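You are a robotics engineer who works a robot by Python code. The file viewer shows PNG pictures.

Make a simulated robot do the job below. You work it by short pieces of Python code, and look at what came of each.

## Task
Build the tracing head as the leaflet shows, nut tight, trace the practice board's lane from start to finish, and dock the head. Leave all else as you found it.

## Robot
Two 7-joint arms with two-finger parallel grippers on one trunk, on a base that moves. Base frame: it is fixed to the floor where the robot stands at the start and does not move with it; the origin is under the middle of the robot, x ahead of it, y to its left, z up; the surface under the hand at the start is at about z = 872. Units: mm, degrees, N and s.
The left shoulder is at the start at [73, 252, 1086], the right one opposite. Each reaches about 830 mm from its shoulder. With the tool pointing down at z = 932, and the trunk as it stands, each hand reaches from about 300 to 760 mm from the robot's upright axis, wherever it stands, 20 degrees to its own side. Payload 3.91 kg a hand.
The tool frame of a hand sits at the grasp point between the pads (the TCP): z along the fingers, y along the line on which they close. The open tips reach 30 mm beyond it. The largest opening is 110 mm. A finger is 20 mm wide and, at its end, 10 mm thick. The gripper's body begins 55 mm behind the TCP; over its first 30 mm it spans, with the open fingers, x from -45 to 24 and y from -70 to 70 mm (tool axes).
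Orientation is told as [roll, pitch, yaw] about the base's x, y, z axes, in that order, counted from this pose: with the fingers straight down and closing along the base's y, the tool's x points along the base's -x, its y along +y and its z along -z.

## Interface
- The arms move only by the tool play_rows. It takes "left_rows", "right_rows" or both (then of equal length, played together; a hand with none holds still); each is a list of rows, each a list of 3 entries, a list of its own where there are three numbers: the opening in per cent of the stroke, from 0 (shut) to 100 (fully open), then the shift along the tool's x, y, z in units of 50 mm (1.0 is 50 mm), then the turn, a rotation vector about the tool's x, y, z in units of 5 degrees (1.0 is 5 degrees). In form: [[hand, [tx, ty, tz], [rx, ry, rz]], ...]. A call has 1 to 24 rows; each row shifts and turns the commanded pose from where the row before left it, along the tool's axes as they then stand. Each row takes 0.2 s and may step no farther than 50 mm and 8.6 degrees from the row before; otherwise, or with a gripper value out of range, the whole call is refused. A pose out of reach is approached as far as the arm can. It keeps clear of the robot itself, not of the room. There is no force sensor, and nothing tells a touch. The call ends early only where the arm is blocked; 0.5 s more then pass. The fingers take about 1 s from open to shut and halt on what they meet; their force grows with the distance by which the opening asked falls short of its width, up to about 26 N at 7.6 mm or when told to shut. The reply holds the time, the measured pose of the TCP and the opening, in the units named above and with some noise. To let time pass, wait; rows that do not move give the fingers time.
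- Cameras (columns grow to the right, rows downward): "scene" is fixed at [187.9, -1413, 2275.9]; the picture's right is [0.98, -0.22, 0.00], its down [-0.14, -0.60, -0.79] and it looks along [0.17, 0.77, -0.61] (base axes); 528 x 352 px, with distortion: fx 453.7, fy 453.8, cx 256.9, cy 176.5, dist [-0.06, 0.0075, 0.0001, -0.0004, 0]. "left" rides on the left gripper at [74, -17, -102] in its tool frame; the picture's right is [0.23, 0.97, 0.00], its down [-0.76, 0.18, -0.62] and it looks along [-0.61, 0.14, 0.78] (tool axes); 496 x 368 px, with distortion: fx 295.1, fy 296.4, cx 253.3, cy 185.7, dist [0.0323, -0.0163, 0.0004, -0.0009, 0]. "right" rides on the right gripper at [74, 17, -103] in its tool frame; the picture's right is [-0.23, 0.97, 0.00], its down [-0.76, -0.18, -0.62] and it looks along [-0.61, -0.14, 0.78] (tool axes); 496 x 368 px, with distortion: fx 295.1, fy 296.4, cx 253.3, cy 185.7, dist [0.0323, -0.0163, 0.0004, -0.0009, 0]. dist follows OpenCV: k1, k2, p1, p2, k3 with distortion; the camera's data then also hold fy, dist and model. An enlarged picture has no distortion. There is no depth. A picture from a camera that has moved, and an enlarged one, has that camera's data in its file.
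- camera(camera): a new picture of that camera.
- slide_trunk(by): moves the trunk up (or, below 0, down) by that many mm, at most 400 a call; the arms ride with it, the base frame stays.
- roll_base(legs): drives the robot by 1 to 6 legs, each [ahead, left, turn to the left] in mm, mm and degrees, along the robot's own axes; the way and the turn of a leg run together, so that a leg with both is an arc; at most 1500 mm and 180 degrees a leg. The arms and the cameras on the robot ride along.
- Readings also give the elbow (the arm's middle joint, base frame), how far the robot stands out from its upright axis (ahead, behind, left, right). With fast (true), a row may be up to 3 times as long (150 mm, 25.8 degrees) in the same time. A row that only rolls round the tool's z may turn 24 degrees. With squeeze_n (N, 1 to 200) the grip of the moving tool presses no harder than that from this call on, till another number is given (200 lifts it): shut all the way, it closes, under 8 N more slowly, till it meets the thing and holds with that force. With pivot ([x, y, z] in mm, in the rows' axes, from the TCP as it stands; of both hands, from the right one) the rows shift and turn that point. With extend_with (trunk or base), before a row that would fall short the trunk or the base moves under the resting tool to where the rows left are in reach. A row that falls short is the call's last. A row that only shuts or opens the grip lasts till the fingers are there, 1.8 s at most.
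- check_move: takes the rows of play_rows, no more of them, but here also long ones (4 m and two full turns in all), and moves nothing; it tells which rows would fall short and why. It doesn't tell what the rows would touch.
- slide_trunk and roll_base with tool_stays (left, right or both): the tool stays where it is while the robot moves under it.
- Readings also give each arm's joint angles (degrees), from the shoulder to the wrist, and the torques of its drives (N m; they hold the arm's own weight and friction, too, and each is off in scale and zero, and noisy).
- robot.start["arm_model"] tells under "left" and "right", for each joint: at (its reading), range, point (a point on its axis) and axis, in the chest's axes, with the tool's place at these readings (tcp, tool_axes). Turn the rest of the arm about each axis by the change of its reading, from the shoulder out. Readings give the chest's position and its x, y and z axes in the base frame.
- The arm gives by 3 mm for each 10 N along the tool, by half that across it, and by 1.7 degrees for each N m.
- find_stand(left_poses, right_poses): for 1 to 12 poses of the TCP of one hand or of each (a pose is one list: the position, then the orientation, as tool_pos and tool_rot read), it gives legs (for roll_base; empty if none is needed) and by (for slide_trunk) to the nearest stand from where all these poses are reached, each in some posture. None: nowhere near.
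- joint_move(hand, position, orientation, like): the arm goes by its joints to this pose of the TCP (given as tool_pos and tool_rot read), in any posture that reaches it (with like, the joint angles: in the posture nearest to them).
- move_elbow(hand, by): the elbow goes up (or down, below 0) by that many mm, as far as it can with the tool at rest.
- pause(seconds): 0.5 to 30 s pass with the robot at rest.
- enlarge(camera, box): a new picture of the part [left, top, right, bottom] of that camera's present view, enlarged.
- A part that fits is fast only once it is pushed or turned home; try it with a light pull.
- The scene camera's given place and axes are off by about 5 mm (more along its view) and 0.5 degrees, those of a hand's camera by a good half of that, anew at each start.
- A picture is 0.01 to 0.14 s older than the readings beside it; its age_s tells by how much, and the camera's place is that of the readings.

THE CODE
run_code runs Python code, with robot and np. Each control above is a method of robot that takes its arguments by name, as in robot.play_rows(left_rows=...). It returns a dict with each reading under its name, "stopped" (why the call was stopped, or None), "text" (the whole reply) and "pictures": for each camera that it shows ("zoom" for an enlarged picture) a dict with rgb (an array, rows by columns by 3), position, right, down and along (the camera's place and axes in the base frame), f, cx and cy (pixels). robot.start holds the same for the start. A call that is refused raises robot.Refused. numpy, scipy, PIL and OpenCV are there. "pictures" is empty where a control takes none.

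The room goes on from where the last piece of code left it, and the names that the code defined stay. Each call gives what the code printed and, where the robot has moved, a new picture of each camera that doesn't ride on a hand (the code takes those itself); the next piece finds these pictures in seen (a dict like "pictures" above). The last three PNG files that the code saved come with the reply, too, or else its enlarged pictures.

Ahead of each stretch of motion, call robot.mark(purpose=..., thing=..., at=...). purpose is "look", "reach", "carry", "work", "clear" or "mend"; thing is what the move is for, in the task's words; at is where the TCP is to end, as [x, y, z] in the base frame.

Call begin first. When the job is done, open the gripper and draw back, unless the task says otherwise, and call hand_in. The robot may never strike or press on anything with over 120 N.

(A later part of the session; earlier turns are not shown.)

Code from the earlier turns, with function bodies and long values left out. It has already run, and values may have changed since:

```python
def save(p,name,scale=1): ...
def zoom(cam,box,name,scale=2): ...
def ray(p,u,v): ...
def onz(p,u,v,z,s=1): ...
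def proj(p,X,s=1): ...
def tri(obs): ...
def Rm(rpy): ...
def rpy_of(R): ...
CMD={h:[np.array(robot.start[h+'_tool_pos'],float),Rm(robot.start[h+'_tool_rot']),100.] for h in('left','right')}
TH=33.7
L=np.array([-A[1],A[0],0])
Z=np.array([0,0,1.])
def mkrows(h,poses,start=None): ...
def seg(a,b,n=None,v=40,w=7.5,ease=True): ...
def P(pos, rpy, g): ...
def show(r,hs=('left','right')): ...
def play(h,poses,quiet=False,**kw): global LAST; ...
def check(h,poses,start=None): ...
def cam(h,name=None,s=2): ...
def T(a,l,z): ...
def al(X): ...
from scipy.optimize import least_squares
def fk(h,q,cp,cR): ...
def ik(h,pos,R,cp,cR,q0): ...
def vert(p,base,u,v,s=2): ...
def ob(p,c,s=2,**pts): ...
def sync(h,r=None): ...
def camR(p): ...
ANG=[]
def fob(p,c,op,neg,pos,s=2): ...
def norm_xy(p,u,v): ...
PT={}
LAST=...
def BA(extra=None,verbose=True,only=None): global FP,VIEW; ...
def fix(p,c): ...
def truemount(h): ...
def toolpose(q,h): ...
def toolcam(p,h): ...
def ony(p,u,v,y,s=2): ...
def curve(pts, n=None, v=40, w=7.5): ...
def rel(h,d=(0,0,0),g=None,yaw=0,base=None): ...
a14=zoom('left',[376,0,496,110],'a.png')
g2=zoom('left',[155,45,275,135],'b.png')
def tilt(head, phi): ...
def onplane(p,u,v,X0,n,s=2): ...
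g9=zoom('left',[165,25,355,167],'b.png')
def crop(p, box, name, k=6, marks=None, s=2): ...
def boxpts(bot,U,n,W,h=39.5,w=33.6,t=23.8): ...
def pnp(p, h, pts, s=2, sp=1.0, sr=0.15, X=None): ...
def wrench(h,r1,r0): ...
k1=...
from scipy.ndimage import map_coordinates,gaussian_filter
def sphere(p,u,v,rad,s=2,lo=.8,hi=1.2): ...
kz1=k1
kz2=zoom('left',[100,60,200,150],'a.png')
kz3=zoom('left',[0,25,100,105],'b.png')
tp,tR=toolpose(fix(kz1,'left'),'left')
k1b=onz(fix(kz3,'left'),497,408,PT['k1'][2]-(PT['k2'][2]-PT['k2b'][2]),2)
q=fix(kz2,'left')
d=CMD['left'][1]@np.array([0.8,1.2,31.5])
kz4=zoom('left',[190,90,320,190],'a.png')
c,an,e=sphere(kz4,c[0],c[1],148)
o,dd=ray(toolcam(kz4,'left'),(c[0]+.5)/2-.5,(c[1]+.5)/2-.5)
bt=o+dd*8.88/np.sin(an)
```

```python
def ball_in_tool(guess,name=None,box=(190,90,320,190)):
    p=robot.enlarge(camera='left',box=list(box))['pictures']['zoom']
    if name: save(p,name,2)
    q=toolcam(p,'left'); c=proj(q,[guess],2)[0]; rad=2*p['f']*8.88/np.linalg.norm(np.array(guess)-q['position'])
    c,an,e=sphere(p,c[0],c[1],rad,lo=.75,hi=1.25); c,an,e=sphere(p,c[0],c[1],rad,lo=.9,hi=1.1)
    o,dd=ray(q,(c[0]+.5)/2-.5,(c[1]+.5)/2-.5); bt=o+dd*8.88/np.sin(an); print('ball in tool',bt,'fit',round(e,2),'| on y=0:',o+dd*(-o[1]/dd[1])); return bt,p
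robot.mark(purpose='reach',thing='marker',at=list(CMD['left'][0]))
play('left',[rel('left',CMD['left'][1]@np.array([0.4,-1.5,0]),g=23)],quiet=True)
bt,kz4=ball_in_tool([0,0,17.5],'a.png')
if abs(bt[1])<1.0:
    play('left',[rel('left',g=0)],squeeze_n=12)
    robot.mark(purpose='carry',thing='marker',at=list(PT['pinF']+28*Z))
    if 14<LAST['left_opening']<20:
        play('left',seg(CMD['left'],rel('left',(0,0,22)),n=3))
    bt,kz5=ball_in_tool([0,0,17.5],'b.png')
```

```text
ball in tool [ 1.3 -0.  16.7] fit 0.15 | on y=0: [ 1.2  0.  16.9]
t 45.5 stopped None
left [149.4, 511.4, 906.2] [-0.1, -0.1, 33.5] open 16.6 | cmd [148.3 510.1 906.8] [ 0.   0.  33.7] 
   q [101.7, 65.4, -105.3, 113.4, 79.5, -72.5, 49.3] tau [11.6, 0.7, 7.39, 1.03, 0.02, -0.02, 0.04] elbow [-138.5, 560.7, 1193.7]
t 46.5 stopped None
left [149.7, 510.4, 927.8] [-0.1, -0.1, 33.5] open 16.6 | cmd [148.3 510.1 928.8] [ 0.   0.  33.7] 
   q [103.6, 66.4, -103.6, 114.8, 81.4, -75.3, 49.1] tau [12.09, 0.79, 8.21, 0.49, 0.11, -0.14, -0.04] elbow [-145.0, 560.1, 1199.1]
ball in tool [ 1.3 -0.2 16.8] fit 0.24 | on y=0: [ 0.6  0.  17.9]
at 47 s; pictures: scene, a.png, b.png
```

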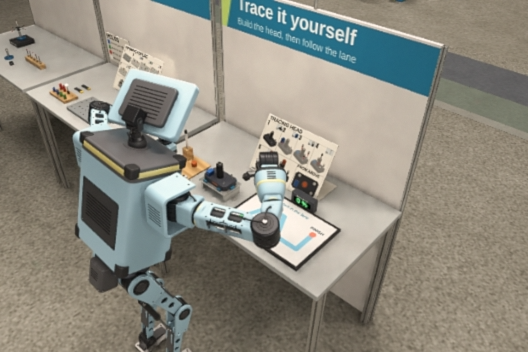

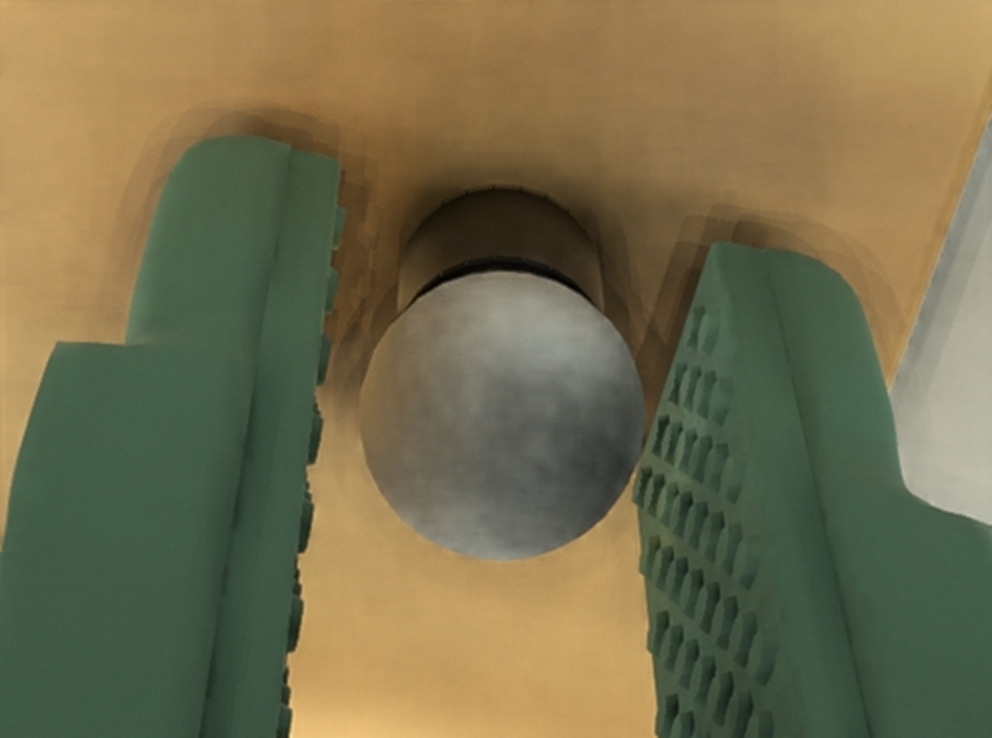

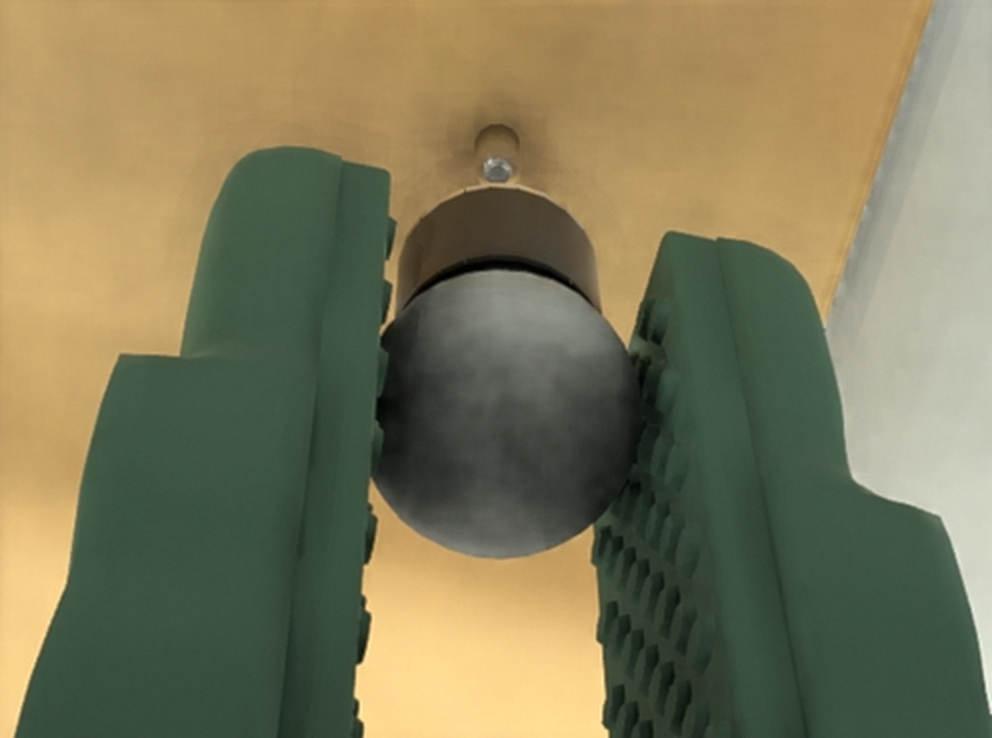

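```python
def cyl(c,r,z0,z1,n=12,dz=5):
    a=np.linspace(0,2*np.pi,n,endpoint=False); zs=np.linspace(z0,z1,max(2,int((z1-z0)/dz)+1))
    return np.array([T(c[0]+r*np.cos(t),c[1]+r*np.sin(t),z) for t in a for z in zs]+[T(c[0],c[1],z1)])
def slab(a0,a1,l0,l1,z,d=6): return np.array([T(a,l,z) for a in np.linspace(a0,a1,int((a1-a0)/d)+2) for l in np.linspace(l0,l1,int((l1-l0)/d)+2)])
OBST=dict(barrel=np.vstack([cyl((482,29.5),16,943,1017),cyl((482,29.5),10,1017,1026)]),plate=slab(435,529,-47,105,943),deck=slab(420,543,-62,118,914),
  battery=slab(446,480,66,91,965),postL=cyl((511,78.6),5,943,973),postF=cyl((511,-20),5,943,972),postN=cyl((457,-24),5,943,957),
  pen=cyl((533.5,340.5),7,930,1044),stand=slab(512,555,320,362,933),nut=cyl((510,263.5),15,870,894),rack=slab(372,577,203,372,870.3,8),table=slab(290,700,-100,440,863,12))
def handboxes(op,held=None):
    o=op/2; b={'f+':([-10,o,8],[10,o+10.5,30]),'f-':([-10,-o-10.5,8],[10,-o,30]),'F+':([-11,o,-55],[11,o+17,8]),'F-':([-11,-o-17,-55],[11,-o,8]),
      'body':([-25,-max(64,o+17),-110],[25,max(64,o+17),-55]),'box':([-46,-28,-125],[-24,28,-70]),'neck':([-36,-36,-150],[36,36,-110]),'wrist':([-44,-44,-232],[44,44,-150]),'cam':([54,-39,-130],[98,5,-84])}
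    if held is not None: b['held']=held
    return b
def clear(poses,held=None,op=None,skip=(),top=4,h='left'):
    res={}
    for i,(p,R,g) in enumerate(poses):
        bx=handboxes(op or g*1.1,held)
        if h=='right': bx['cam']=([54,-5,-130],[98,39,-84])
        for on,X in OBST.items():
            if on in skip: continue
            Y=(X-p)@R
            for bn,(lo,hi) in bx.items():
                d=np.linalg.norm(np.maximum(0,np.maximum(np.array(lo)-Y,Y-np.array(hi))),axis=1).min()
                if d<res.get((on,bn),(1e9,))[0]: res[(on,bn)]=(round(float(d),1),i)
    print(sorted(res.items(),key=lambda kv:kv[1][0])[:top],'of',len(poses))
mb=np.array([1.0,-0.1,35.6]); Rv=Rm([0,0,TH])
hov=PT['pinF']+18*Z-Rv@mb; print(al(hov))
ps=curve([CMD['left'],rel('left',(0,0,150)),P(T(470,120,1120),Rv,0),P(hov+T(0,0,95),Rv,0),P(hov,Rv,0)],v=42)+[P(hov,Rv,0)]*2
clear(ps,held=([-9,-9,8],[10,9,36]),op=17); r=check('left',ps)
```

```text
[ 512.1  -19.8 1025. ]
[(('barrel', 'F+'), (14.9, 14)), (('barrel', 'f+'), (16.5, 12)), (('postF', 'held'), (17.0, 14)), (('barrel', 'held'), (19.5, 12))] of 17
every row is in reach
at 47 s; pictures: scene
```

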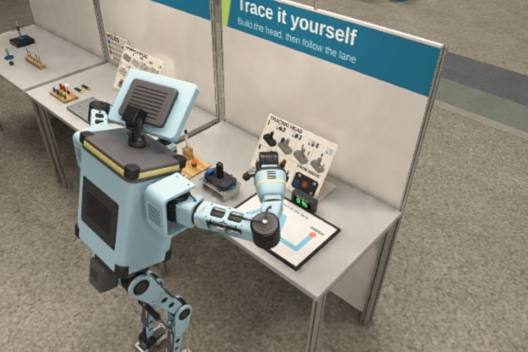

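```python
robot.mark(purpose='carry',thing='marker',at=list(hov))
play('left',ps)
L10=cam('left','a.png')
bt,kz6=ball_in_tool([1,0,17.3],'b.png')
s16=zoom('scene',[180,140,268,199],'c.png')
```

```text
t 50.1 stopped None
left [439.2, 268.9, 1025.9] [-0.1, -0.2, 33.5] open 16.6 | cmd [ 437.   267.7 1025. ] [ 0.   0.  33.7] 
   q [111.2, 4.6, -96.5, 72.7, 95.7, -85.3, 67.1] tau [18.13, 0.65, 7.71, -0.32, 0.08, -0.02, -0.03] elbow [166.6, 415.6, 1238.2]
ball in tool [ 1.2 -0.2 16.9] fit 0.35 | on y=0: [ 0.6  0.  17.9]
at 50 s; pictures: scene, a.png, b.png, c.png
```

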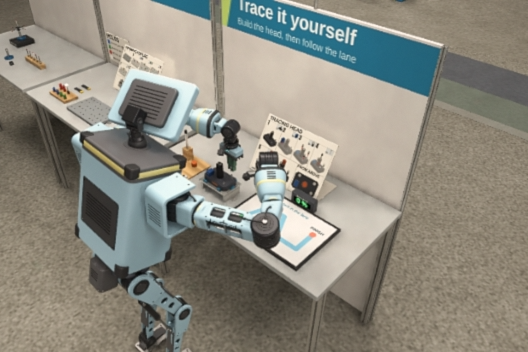

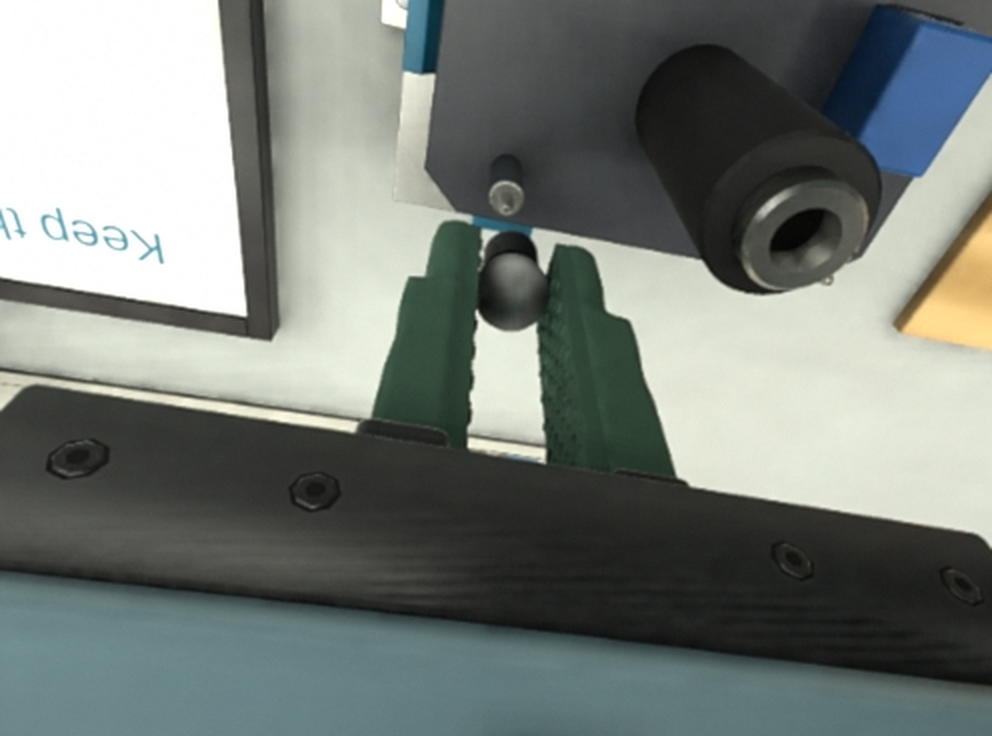

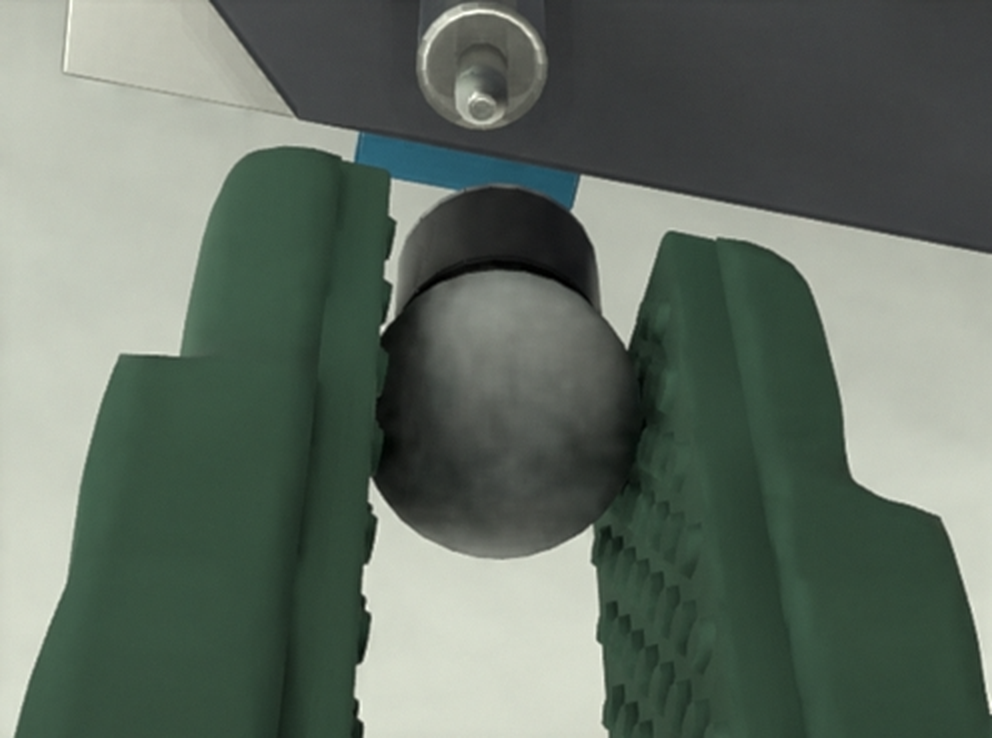

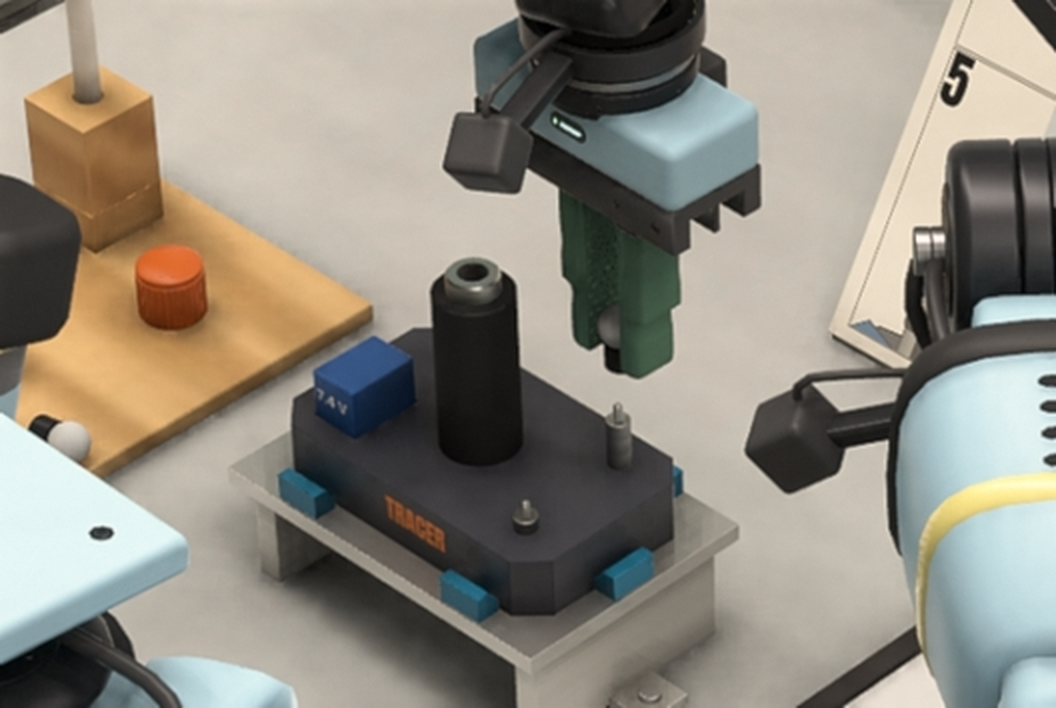

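```python
tp,tR=toolpose(fix(kz6,'left'),'left'); print('tool by camera',al(tp),rpy_of(tR),'cmd',al(CMD['left'][0]),'read',al(LAST['left_tool_pos']))
pin=onz(fix(kz6,'left'),481,105,972,2); print('pin',al(pin),'marker base',al(tp+tR@mb),'diff',al(pin-tp-tR@mb))
sh=onz(fix(kz6,'left'),482,65,964,2); print('shoulder',al(sh),'dia',np.linalg.norm(onz(fix(kz6,'left'),416,65,964,2)-onz(fix(kz6,'left'),548,65,964,2)))
print('post dia from side',np.linalg.norm(onplane(fix(g9,'left'),868,545,PT['pinL'],L)-onplane(fix(g9,'left'),964,556,PT['pinL'],L)),'shoulder',al(onplane(fix(g9,'left'),916,552,PT['pinL'],L)),'pin dia',np.linalg.norm(onplane(fix(g9,'left'),890,595,PT['pinL'],L)-onplane(fix(g9,'left'),927,600,PT['pinL'],L)))
def circ(c,r,n=Z,k=24):
    n=np.array(n)/np.linalg.norm(n); e=np.cross(n,[0.3,0.5,0.81]); e/=np.linalg.norm(e); f=np.cross(n,e)
    return np.array([c+r*(np.cos(t)*e+np.sin(t)*f) for t in np.linspace(0,2*np.pi,k,endpoint=False)])
crop(fix(s16,'scene'),(570,300,680,480),'a.png',5,[(circ(tp+tR@mb,7.4),(255,0,0)),([pin],(0,255,0)),(circ(sh,5),(0,255,0))])
crop(toolcam(kz6,'left'),(300,0,700,400),'b.png',2,[(circ(mb,7.4),(255,0,0)),(circ(mb-11*Z,7.4),(255,0,0))])
```

```text
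tool by camera [ 514.9  -18.9 1024.3] [-0.1 -0.1 33.5] cmd [ 512.1  -19.8 1025. ] read [ 514.6  -20.  1025.9]
pin [509.1 -21.3 972. ] marker base [513.9 -19.  988.7] diff [ -4.8  -2.2 -16.7]
shoulder [509.4 -21.1 964. ] dia 10.078624504388696
post dia from side 10.644854017885788 shoulder [510.8  78.6 964.8] pin dia 4.08715409080829
at 50 s; pictures: a.png, b.png
```

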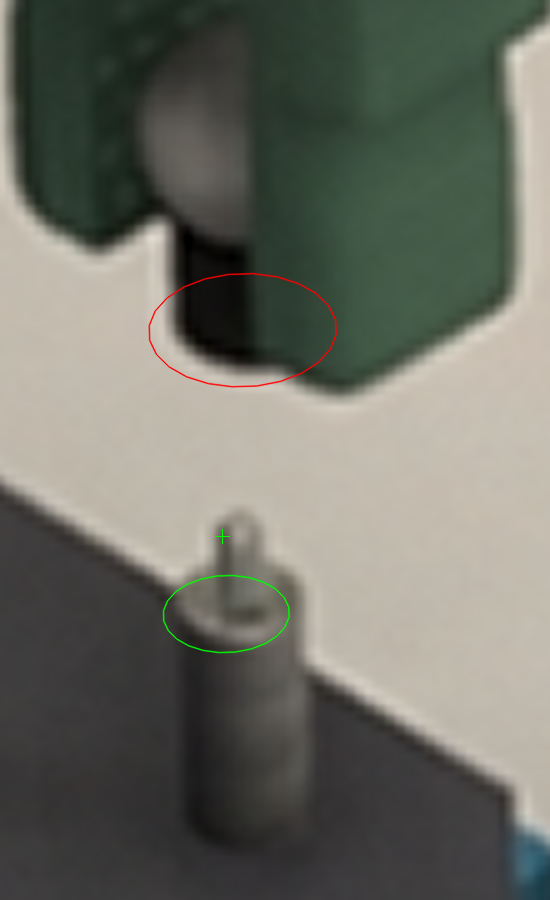

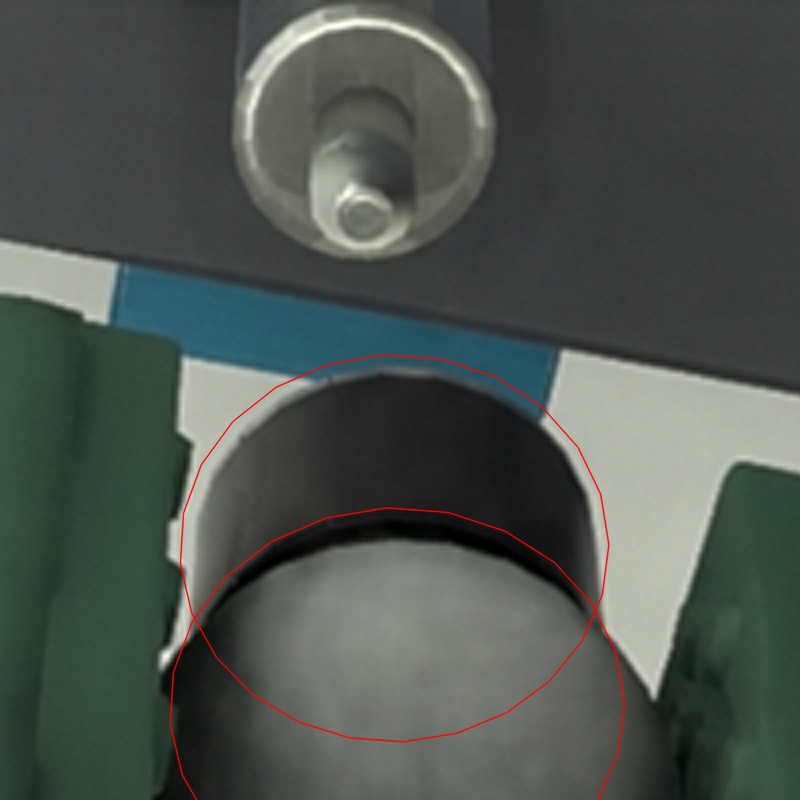

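```python
ps=seg(CMD['left'],rel('left',T(-5.1,-2.1,-13.5)),n=3); play('left',ps+ps[-1:])
kz7=zoom('left',[205,75,305,150],'b.png')
s17=zoom('scene',[180,140,268,199],'c.png')
crop(fix(s17,'scene'),(570,300,680,480),'c.png',5)
```

```text
t 50.9 stopped None
left [435.2, 265.3, 1011.1] [0.0, 0.0, 33.6] open 16.6 | cmd [ 434.   263.1 1011.5] [ 0.   0.  33.7] 
   q [110.1, 4.8, -97.0, 74.2, 94.6, -84.3, 68.4] tau [18.16, 0.41, 7.57, -0.35, -0.03, 0.03, 0.01] elbow [168.6, 414.0, 1227.2]
at 51 s; pictures: scene, b.png, c.png
```

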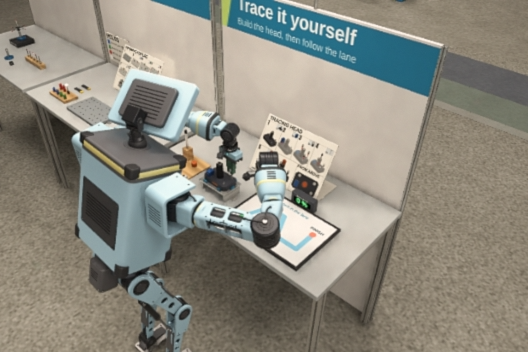

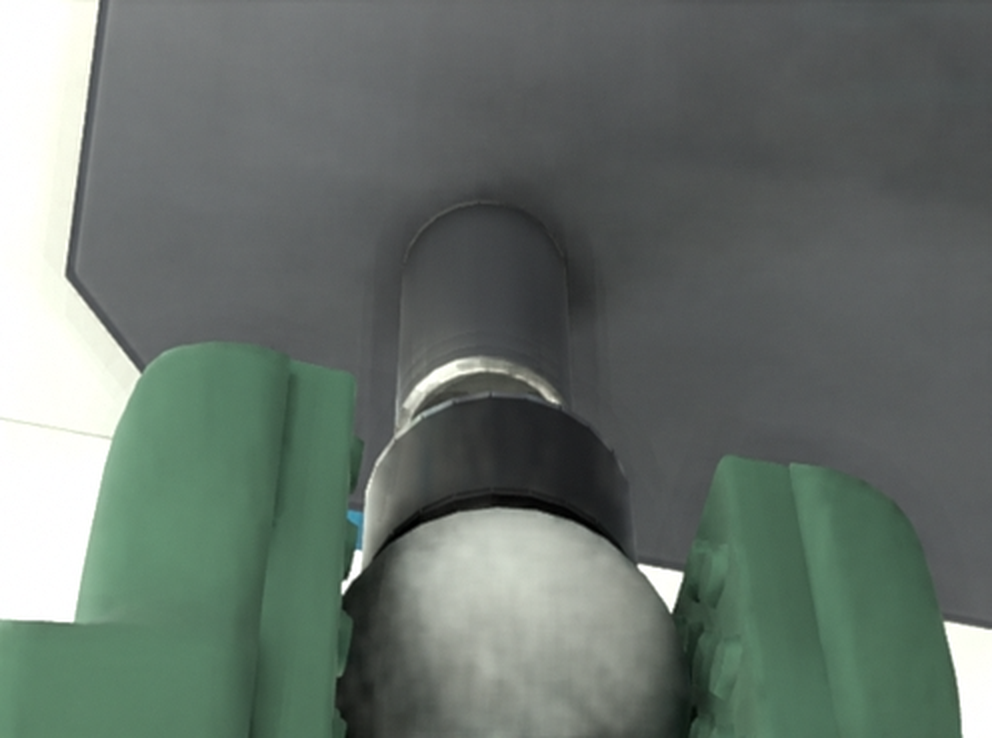

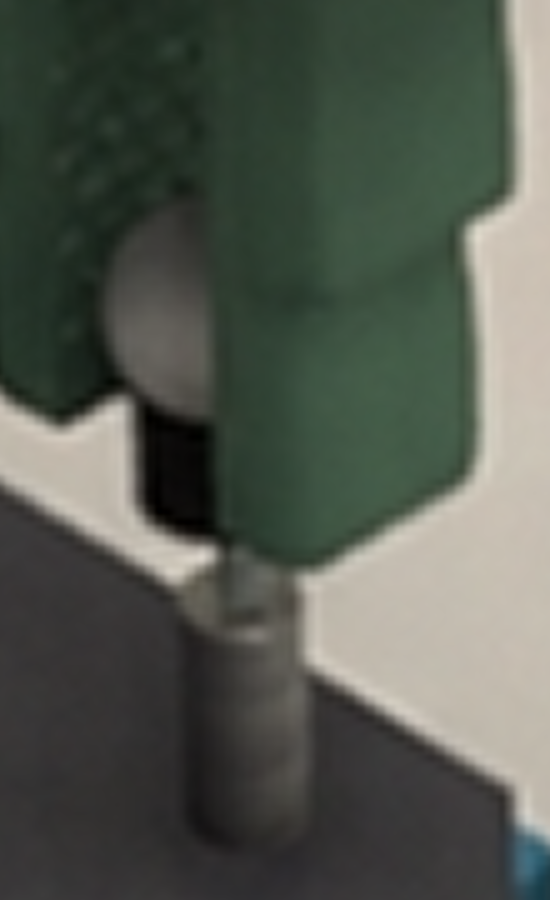

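```python
FREE=LAST
robot.mark(purpose='work',thing='marker',at=list(CMD['left'][0]-15*Z))
c=rel('left',T(0.2,-0.6,-1.5)); play('left',[c]+seg(c,rel('left',(0,0,-9),base=c),n=4,ease=False))
print('F',wrench('left',LAST,FREE))
kz8=zoom('left',[205,85,305,160],'b.png')
s18=zoom('scene',[180,140,268,199],'c.png')
crop(fix(s18,'scene'),(570,300,680,480),'c.png',5)
```

```text
t 52.2 stopped None
left [435.6, 262.5, 1001.1] [0.0, -0.3, 33.6] open 16.6 | cmd [ 434.5  262.7 1001. ] [ 0.   0.  33.7] 
   q [109.1, 4.5, -97.4, 74.1, 93.7, -83.5, 68.7] tau [15.98, -1.66, 6.51, 0.36, 0.3, 0.16, 0.04] elbow [166.8, 412.5, 1223.6]
F [-1.5 -1.6 -4.3]
at 52 s; pictures: scene, b.png, c.png
```

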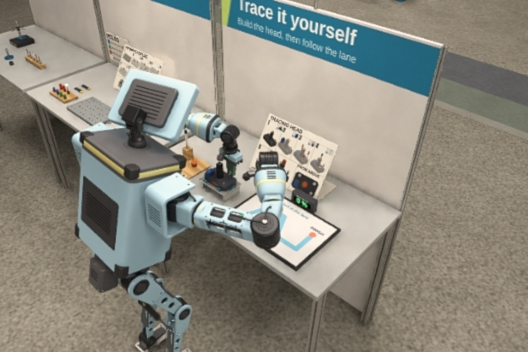

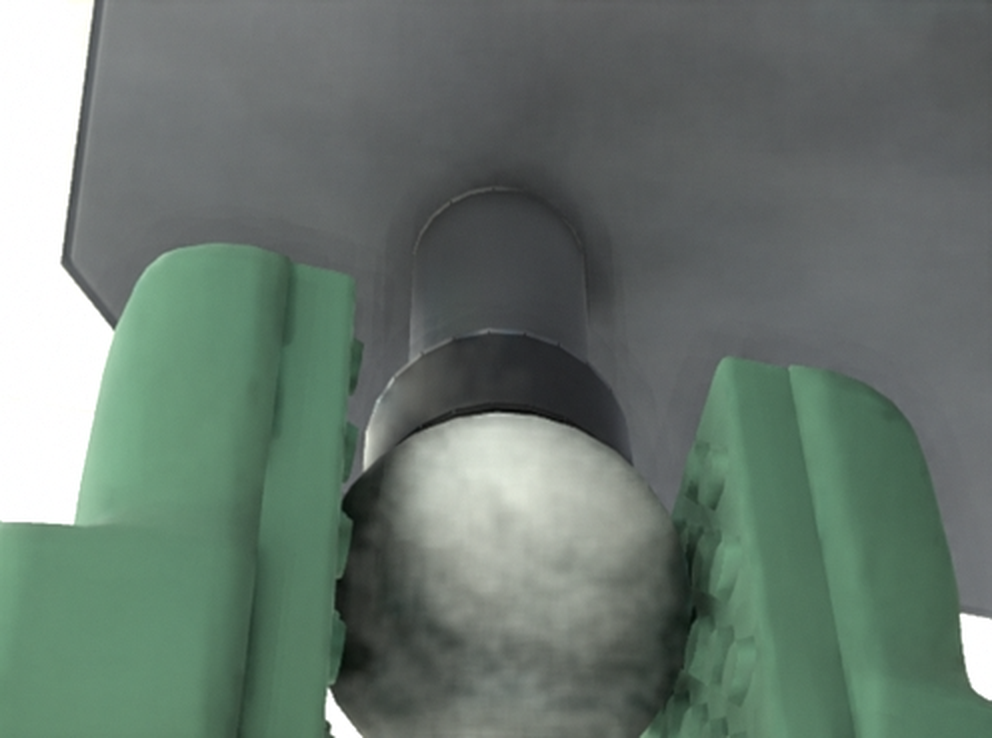

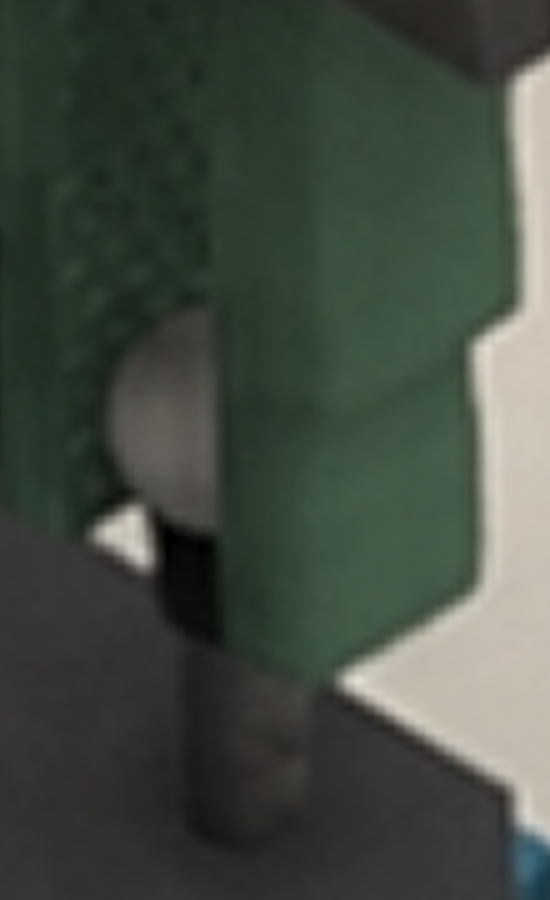

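```python
c=rel('left',T(1.9,0,0)); play('left',[c,c],quiet=True,squeeze_n=18)
print('F',wrench('left',LAST,FREE))
kz9=zoom('left',[205,85,305,160],'a.png')
play('left',seg(c,rel('left',(0,0,-5),base=c),n=3,ease=False))
print('F',wrench('left',LAST,FREE))
kz10=zoom('left',[205,85,305,160],'b.png')
s19=zoom('scene',[180,140,268,199],'c.png')
crop(fix(s19,'scene'),(570,300,680,480),'c.png',5)
```

```text
F [ 1.7 -3.1 -2.8]
t 53.4 stopped None
left [436.8, 263.6, 1001.5] [-0.2, -0.4, 33.6] open 16.5 | cmd [436.1 263.7 996. ] [ 0.   0.  33.7] 
   q [109.0, 4.5, -97.3, 73.8, 93.5, -83.5, 68.5] tau [13.22, -0.45, 4.7, 0.33, 0.12, 0.2, 0.02] elbow [167.6, 413.6, 1223.9]
F [ -0.5  -1.2 -10.1]
at 53 s; pictures: scene, a.png, b.png, c.png
```

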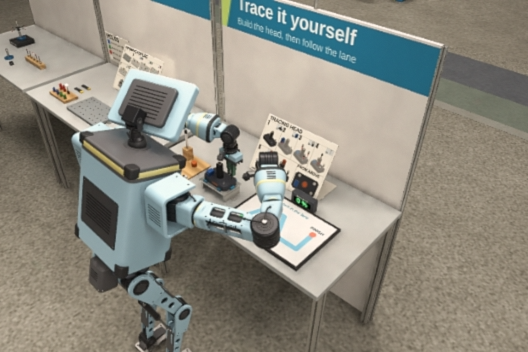

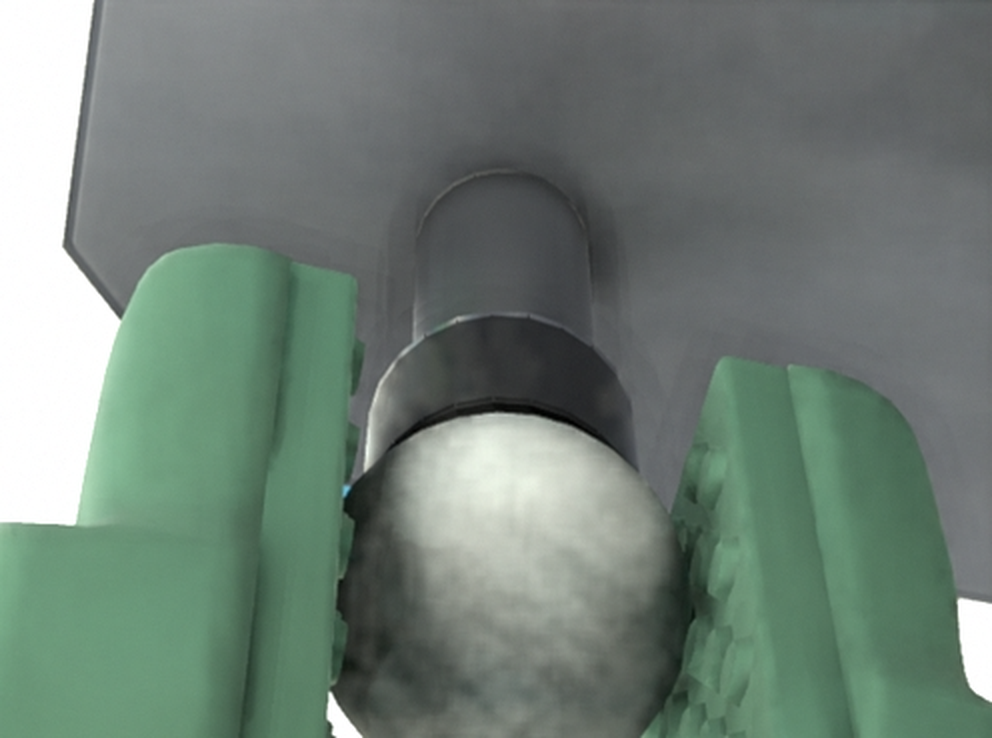

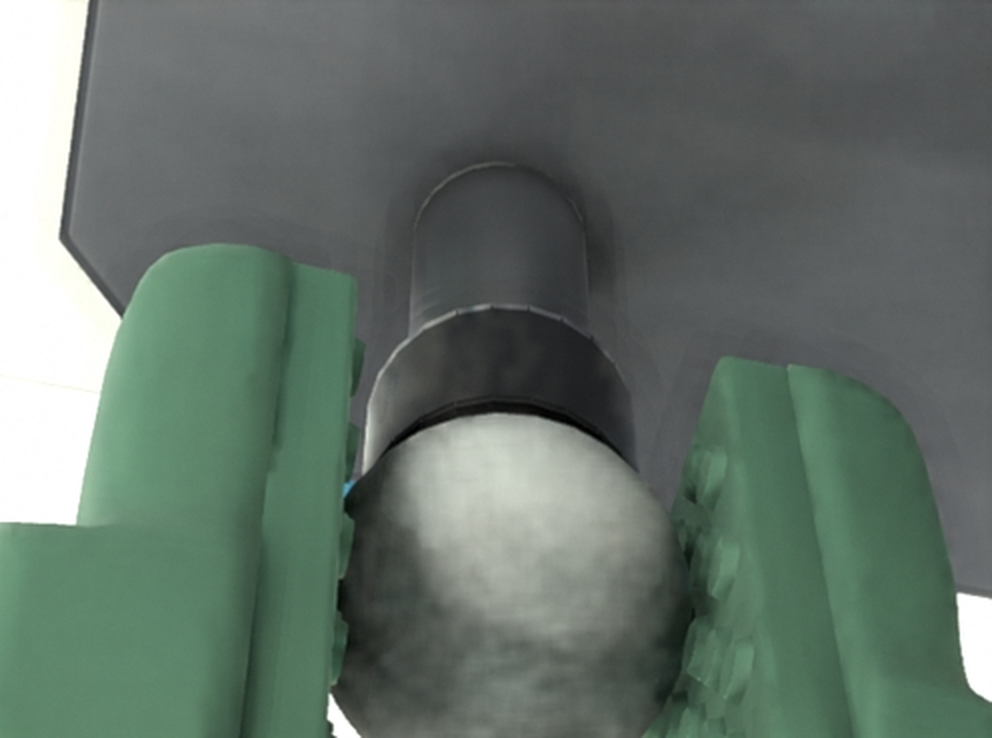

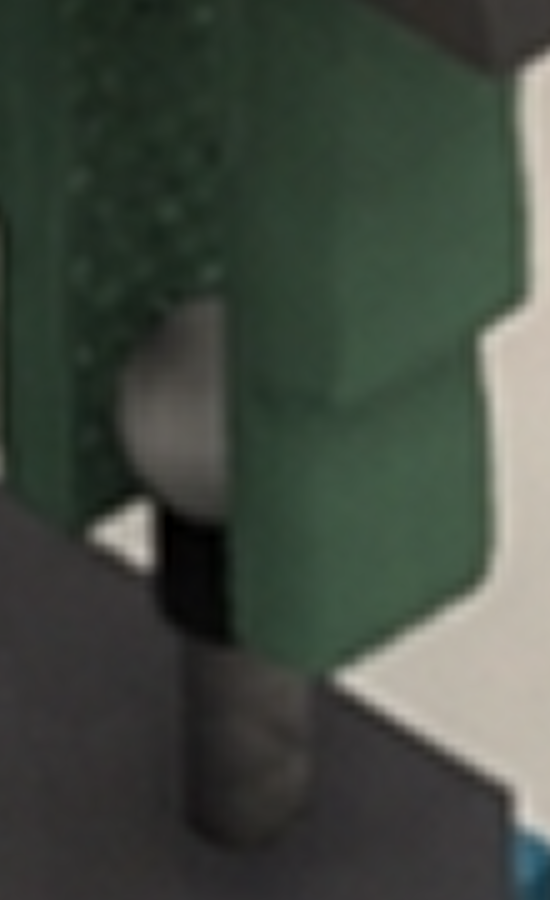

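```python
play('left',seg(CMD['left'],rel('left',T(0.2,0,-4.5)),n=3,ease=False))
print('F',wrench('left',LAST,FREE))
kz11=zoom('left',[205,85,305,160],'b.png')
s20=zoom('scene',[180,140,268,199],'c.png')
crop(fix(s20,'scene'),(570,300,680,480),'c.png',5)
```

```text
t 54.3 stopped None
left [436.6, 266.0, 1000.0] [-0.1, 0.0, 33.7] open 16.5 | cmd [436.2 263.9 991.5] [ 0.   0.  33.7] 
   q [108.6, 4.4, -97.3, 73.1, 93.6, -83.5, 68.0] tau [11.88, -1.35, 3.92, -0.22, -0.01, 0.43, -0.01] elbow [166.5, 411.5, 1223.1]
F [  0.7  -2.3 -13.4]
at 54 s; pictures: scene, b.png, c.png
```

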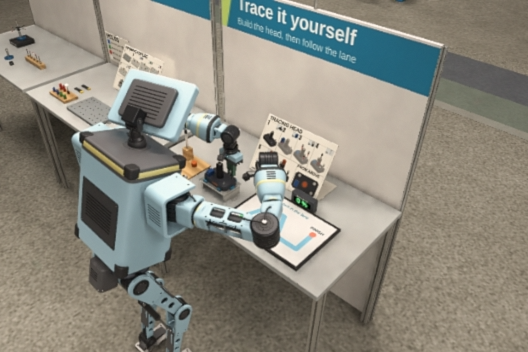

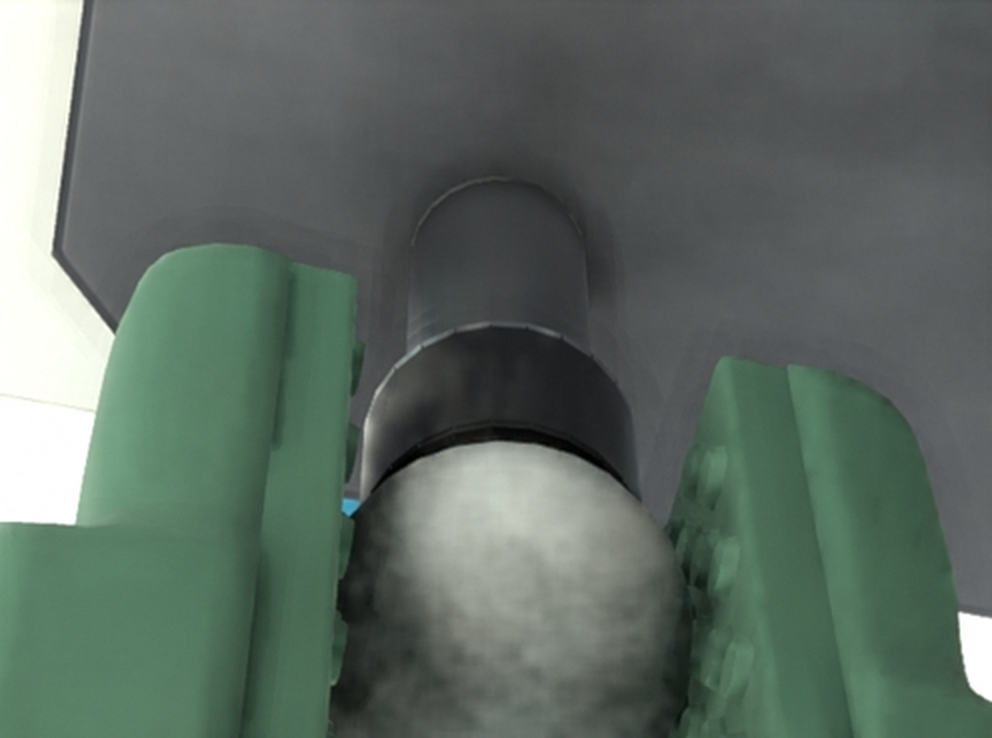

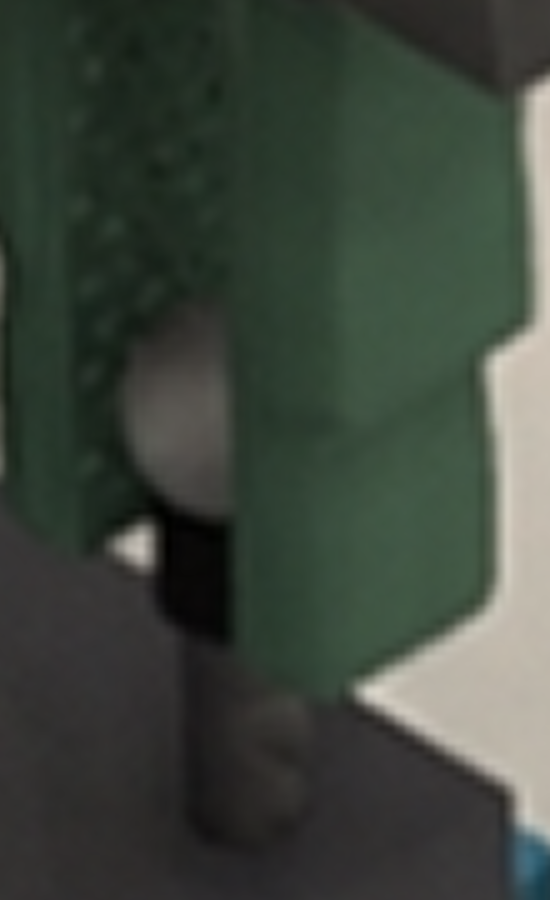

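```python
play('left',seg(CMD['left'],rel('left',T(0,0,11.5)),n=4))
print('F',wrench('left',LAST,FREE))
kz12=zoom('left',[205,85,305,160],'b.png')
s21=zoom('scene',[180,140,268,199],'a.png')
crop(fix(s21,'scene'),(570,300,680,480),'c.png',5)
```

```text
t 55.6 stopped None
left [437.0, 264.6, 1002.1] [-0.1, 0.2, 33.7] open 16.6 | cmd [ 436.2  263.9 1003. ] [ 0.   0.  33.7] 
   q [108.8, 4.5, -96.9, 73.3, 93.7, -84.0, 68.0] tau [19.0, -0.75, 8.13, -0.42, -0.07, 0.12, -0.03] elbow [168.9, 413.0, 1222.4]
F [ 0.2 -0.7  1.4]
at 56 s; pictures: scene, b.png, a.png, c.png
```

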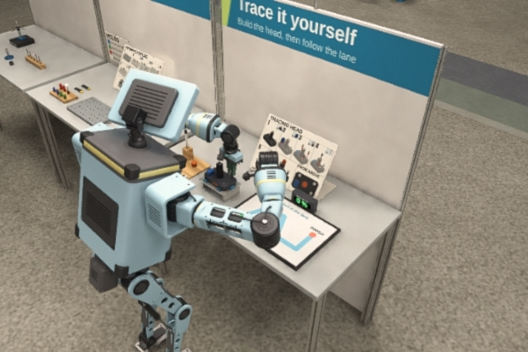

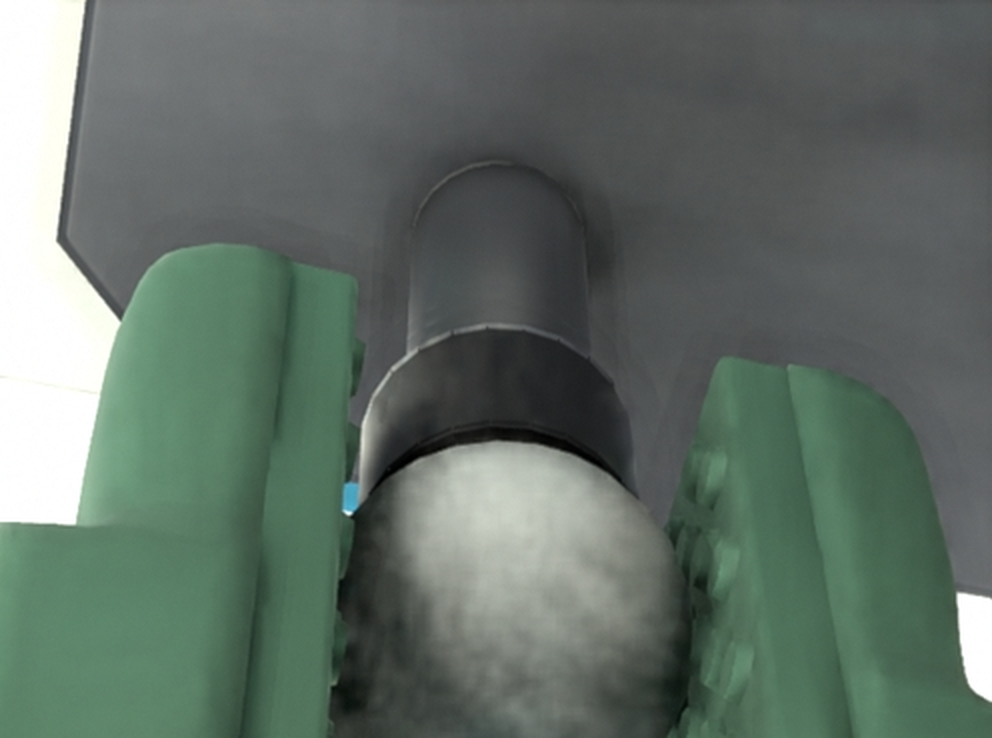

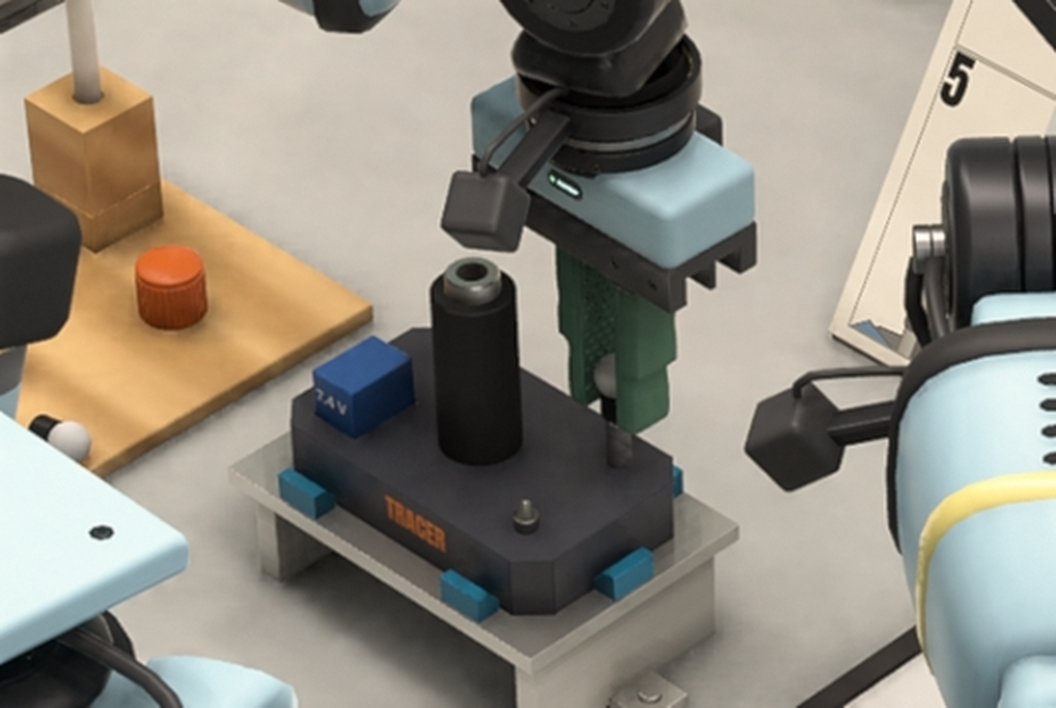

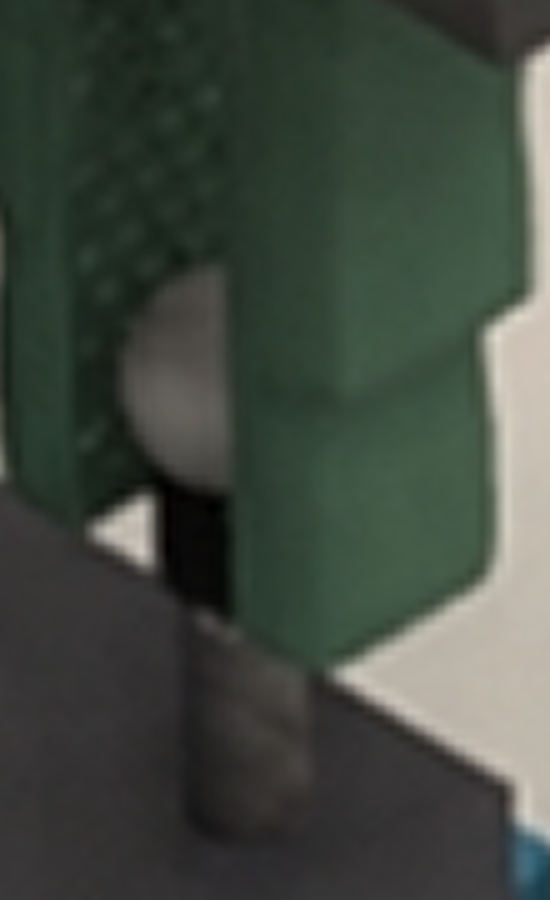

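```python
robot.mark(purpose='work',thing='marker',at=list(CMD['left'][0]+10*Z))
ps=seg(CMD['left'],rel('left',T(0,0,10)),n=3); play('left',ps+ps[-1:],squeeze_n=26); FREE=LAST
kz13=zoom('left',[205,85,305,160],'b.png')
bt,_=ball_in_tool([1,0,15])
s22=zoom('scene',[180,140,268,199],'c.png')
crop(fix(s22,'scene'),(570,300,680,480),'c.png',5)
```

```text
t 56.5 stopped None
left [437.9, 265.5, 1013.1] [0.0, 0.1, 33.6] open 16.3 | cmd [ 436.2  263.9 1013. ] [ 0.   0.  33.7] 
   q [109.7, 4.3, -96.1, 73.0, 94.3, -85.0, 67.9] tau [18.32, 0.07, 7.5, -0.21, 0.04, -0.01, -0.01] elbow [169.7, 413.8, 1227.0]
ball in tool [ 1.2 -0.2 13.9] fit 0.33 | on y=0: [ 0.5  0.  15.1]
at 57 s; pictures: scene, b.png, c.png
```

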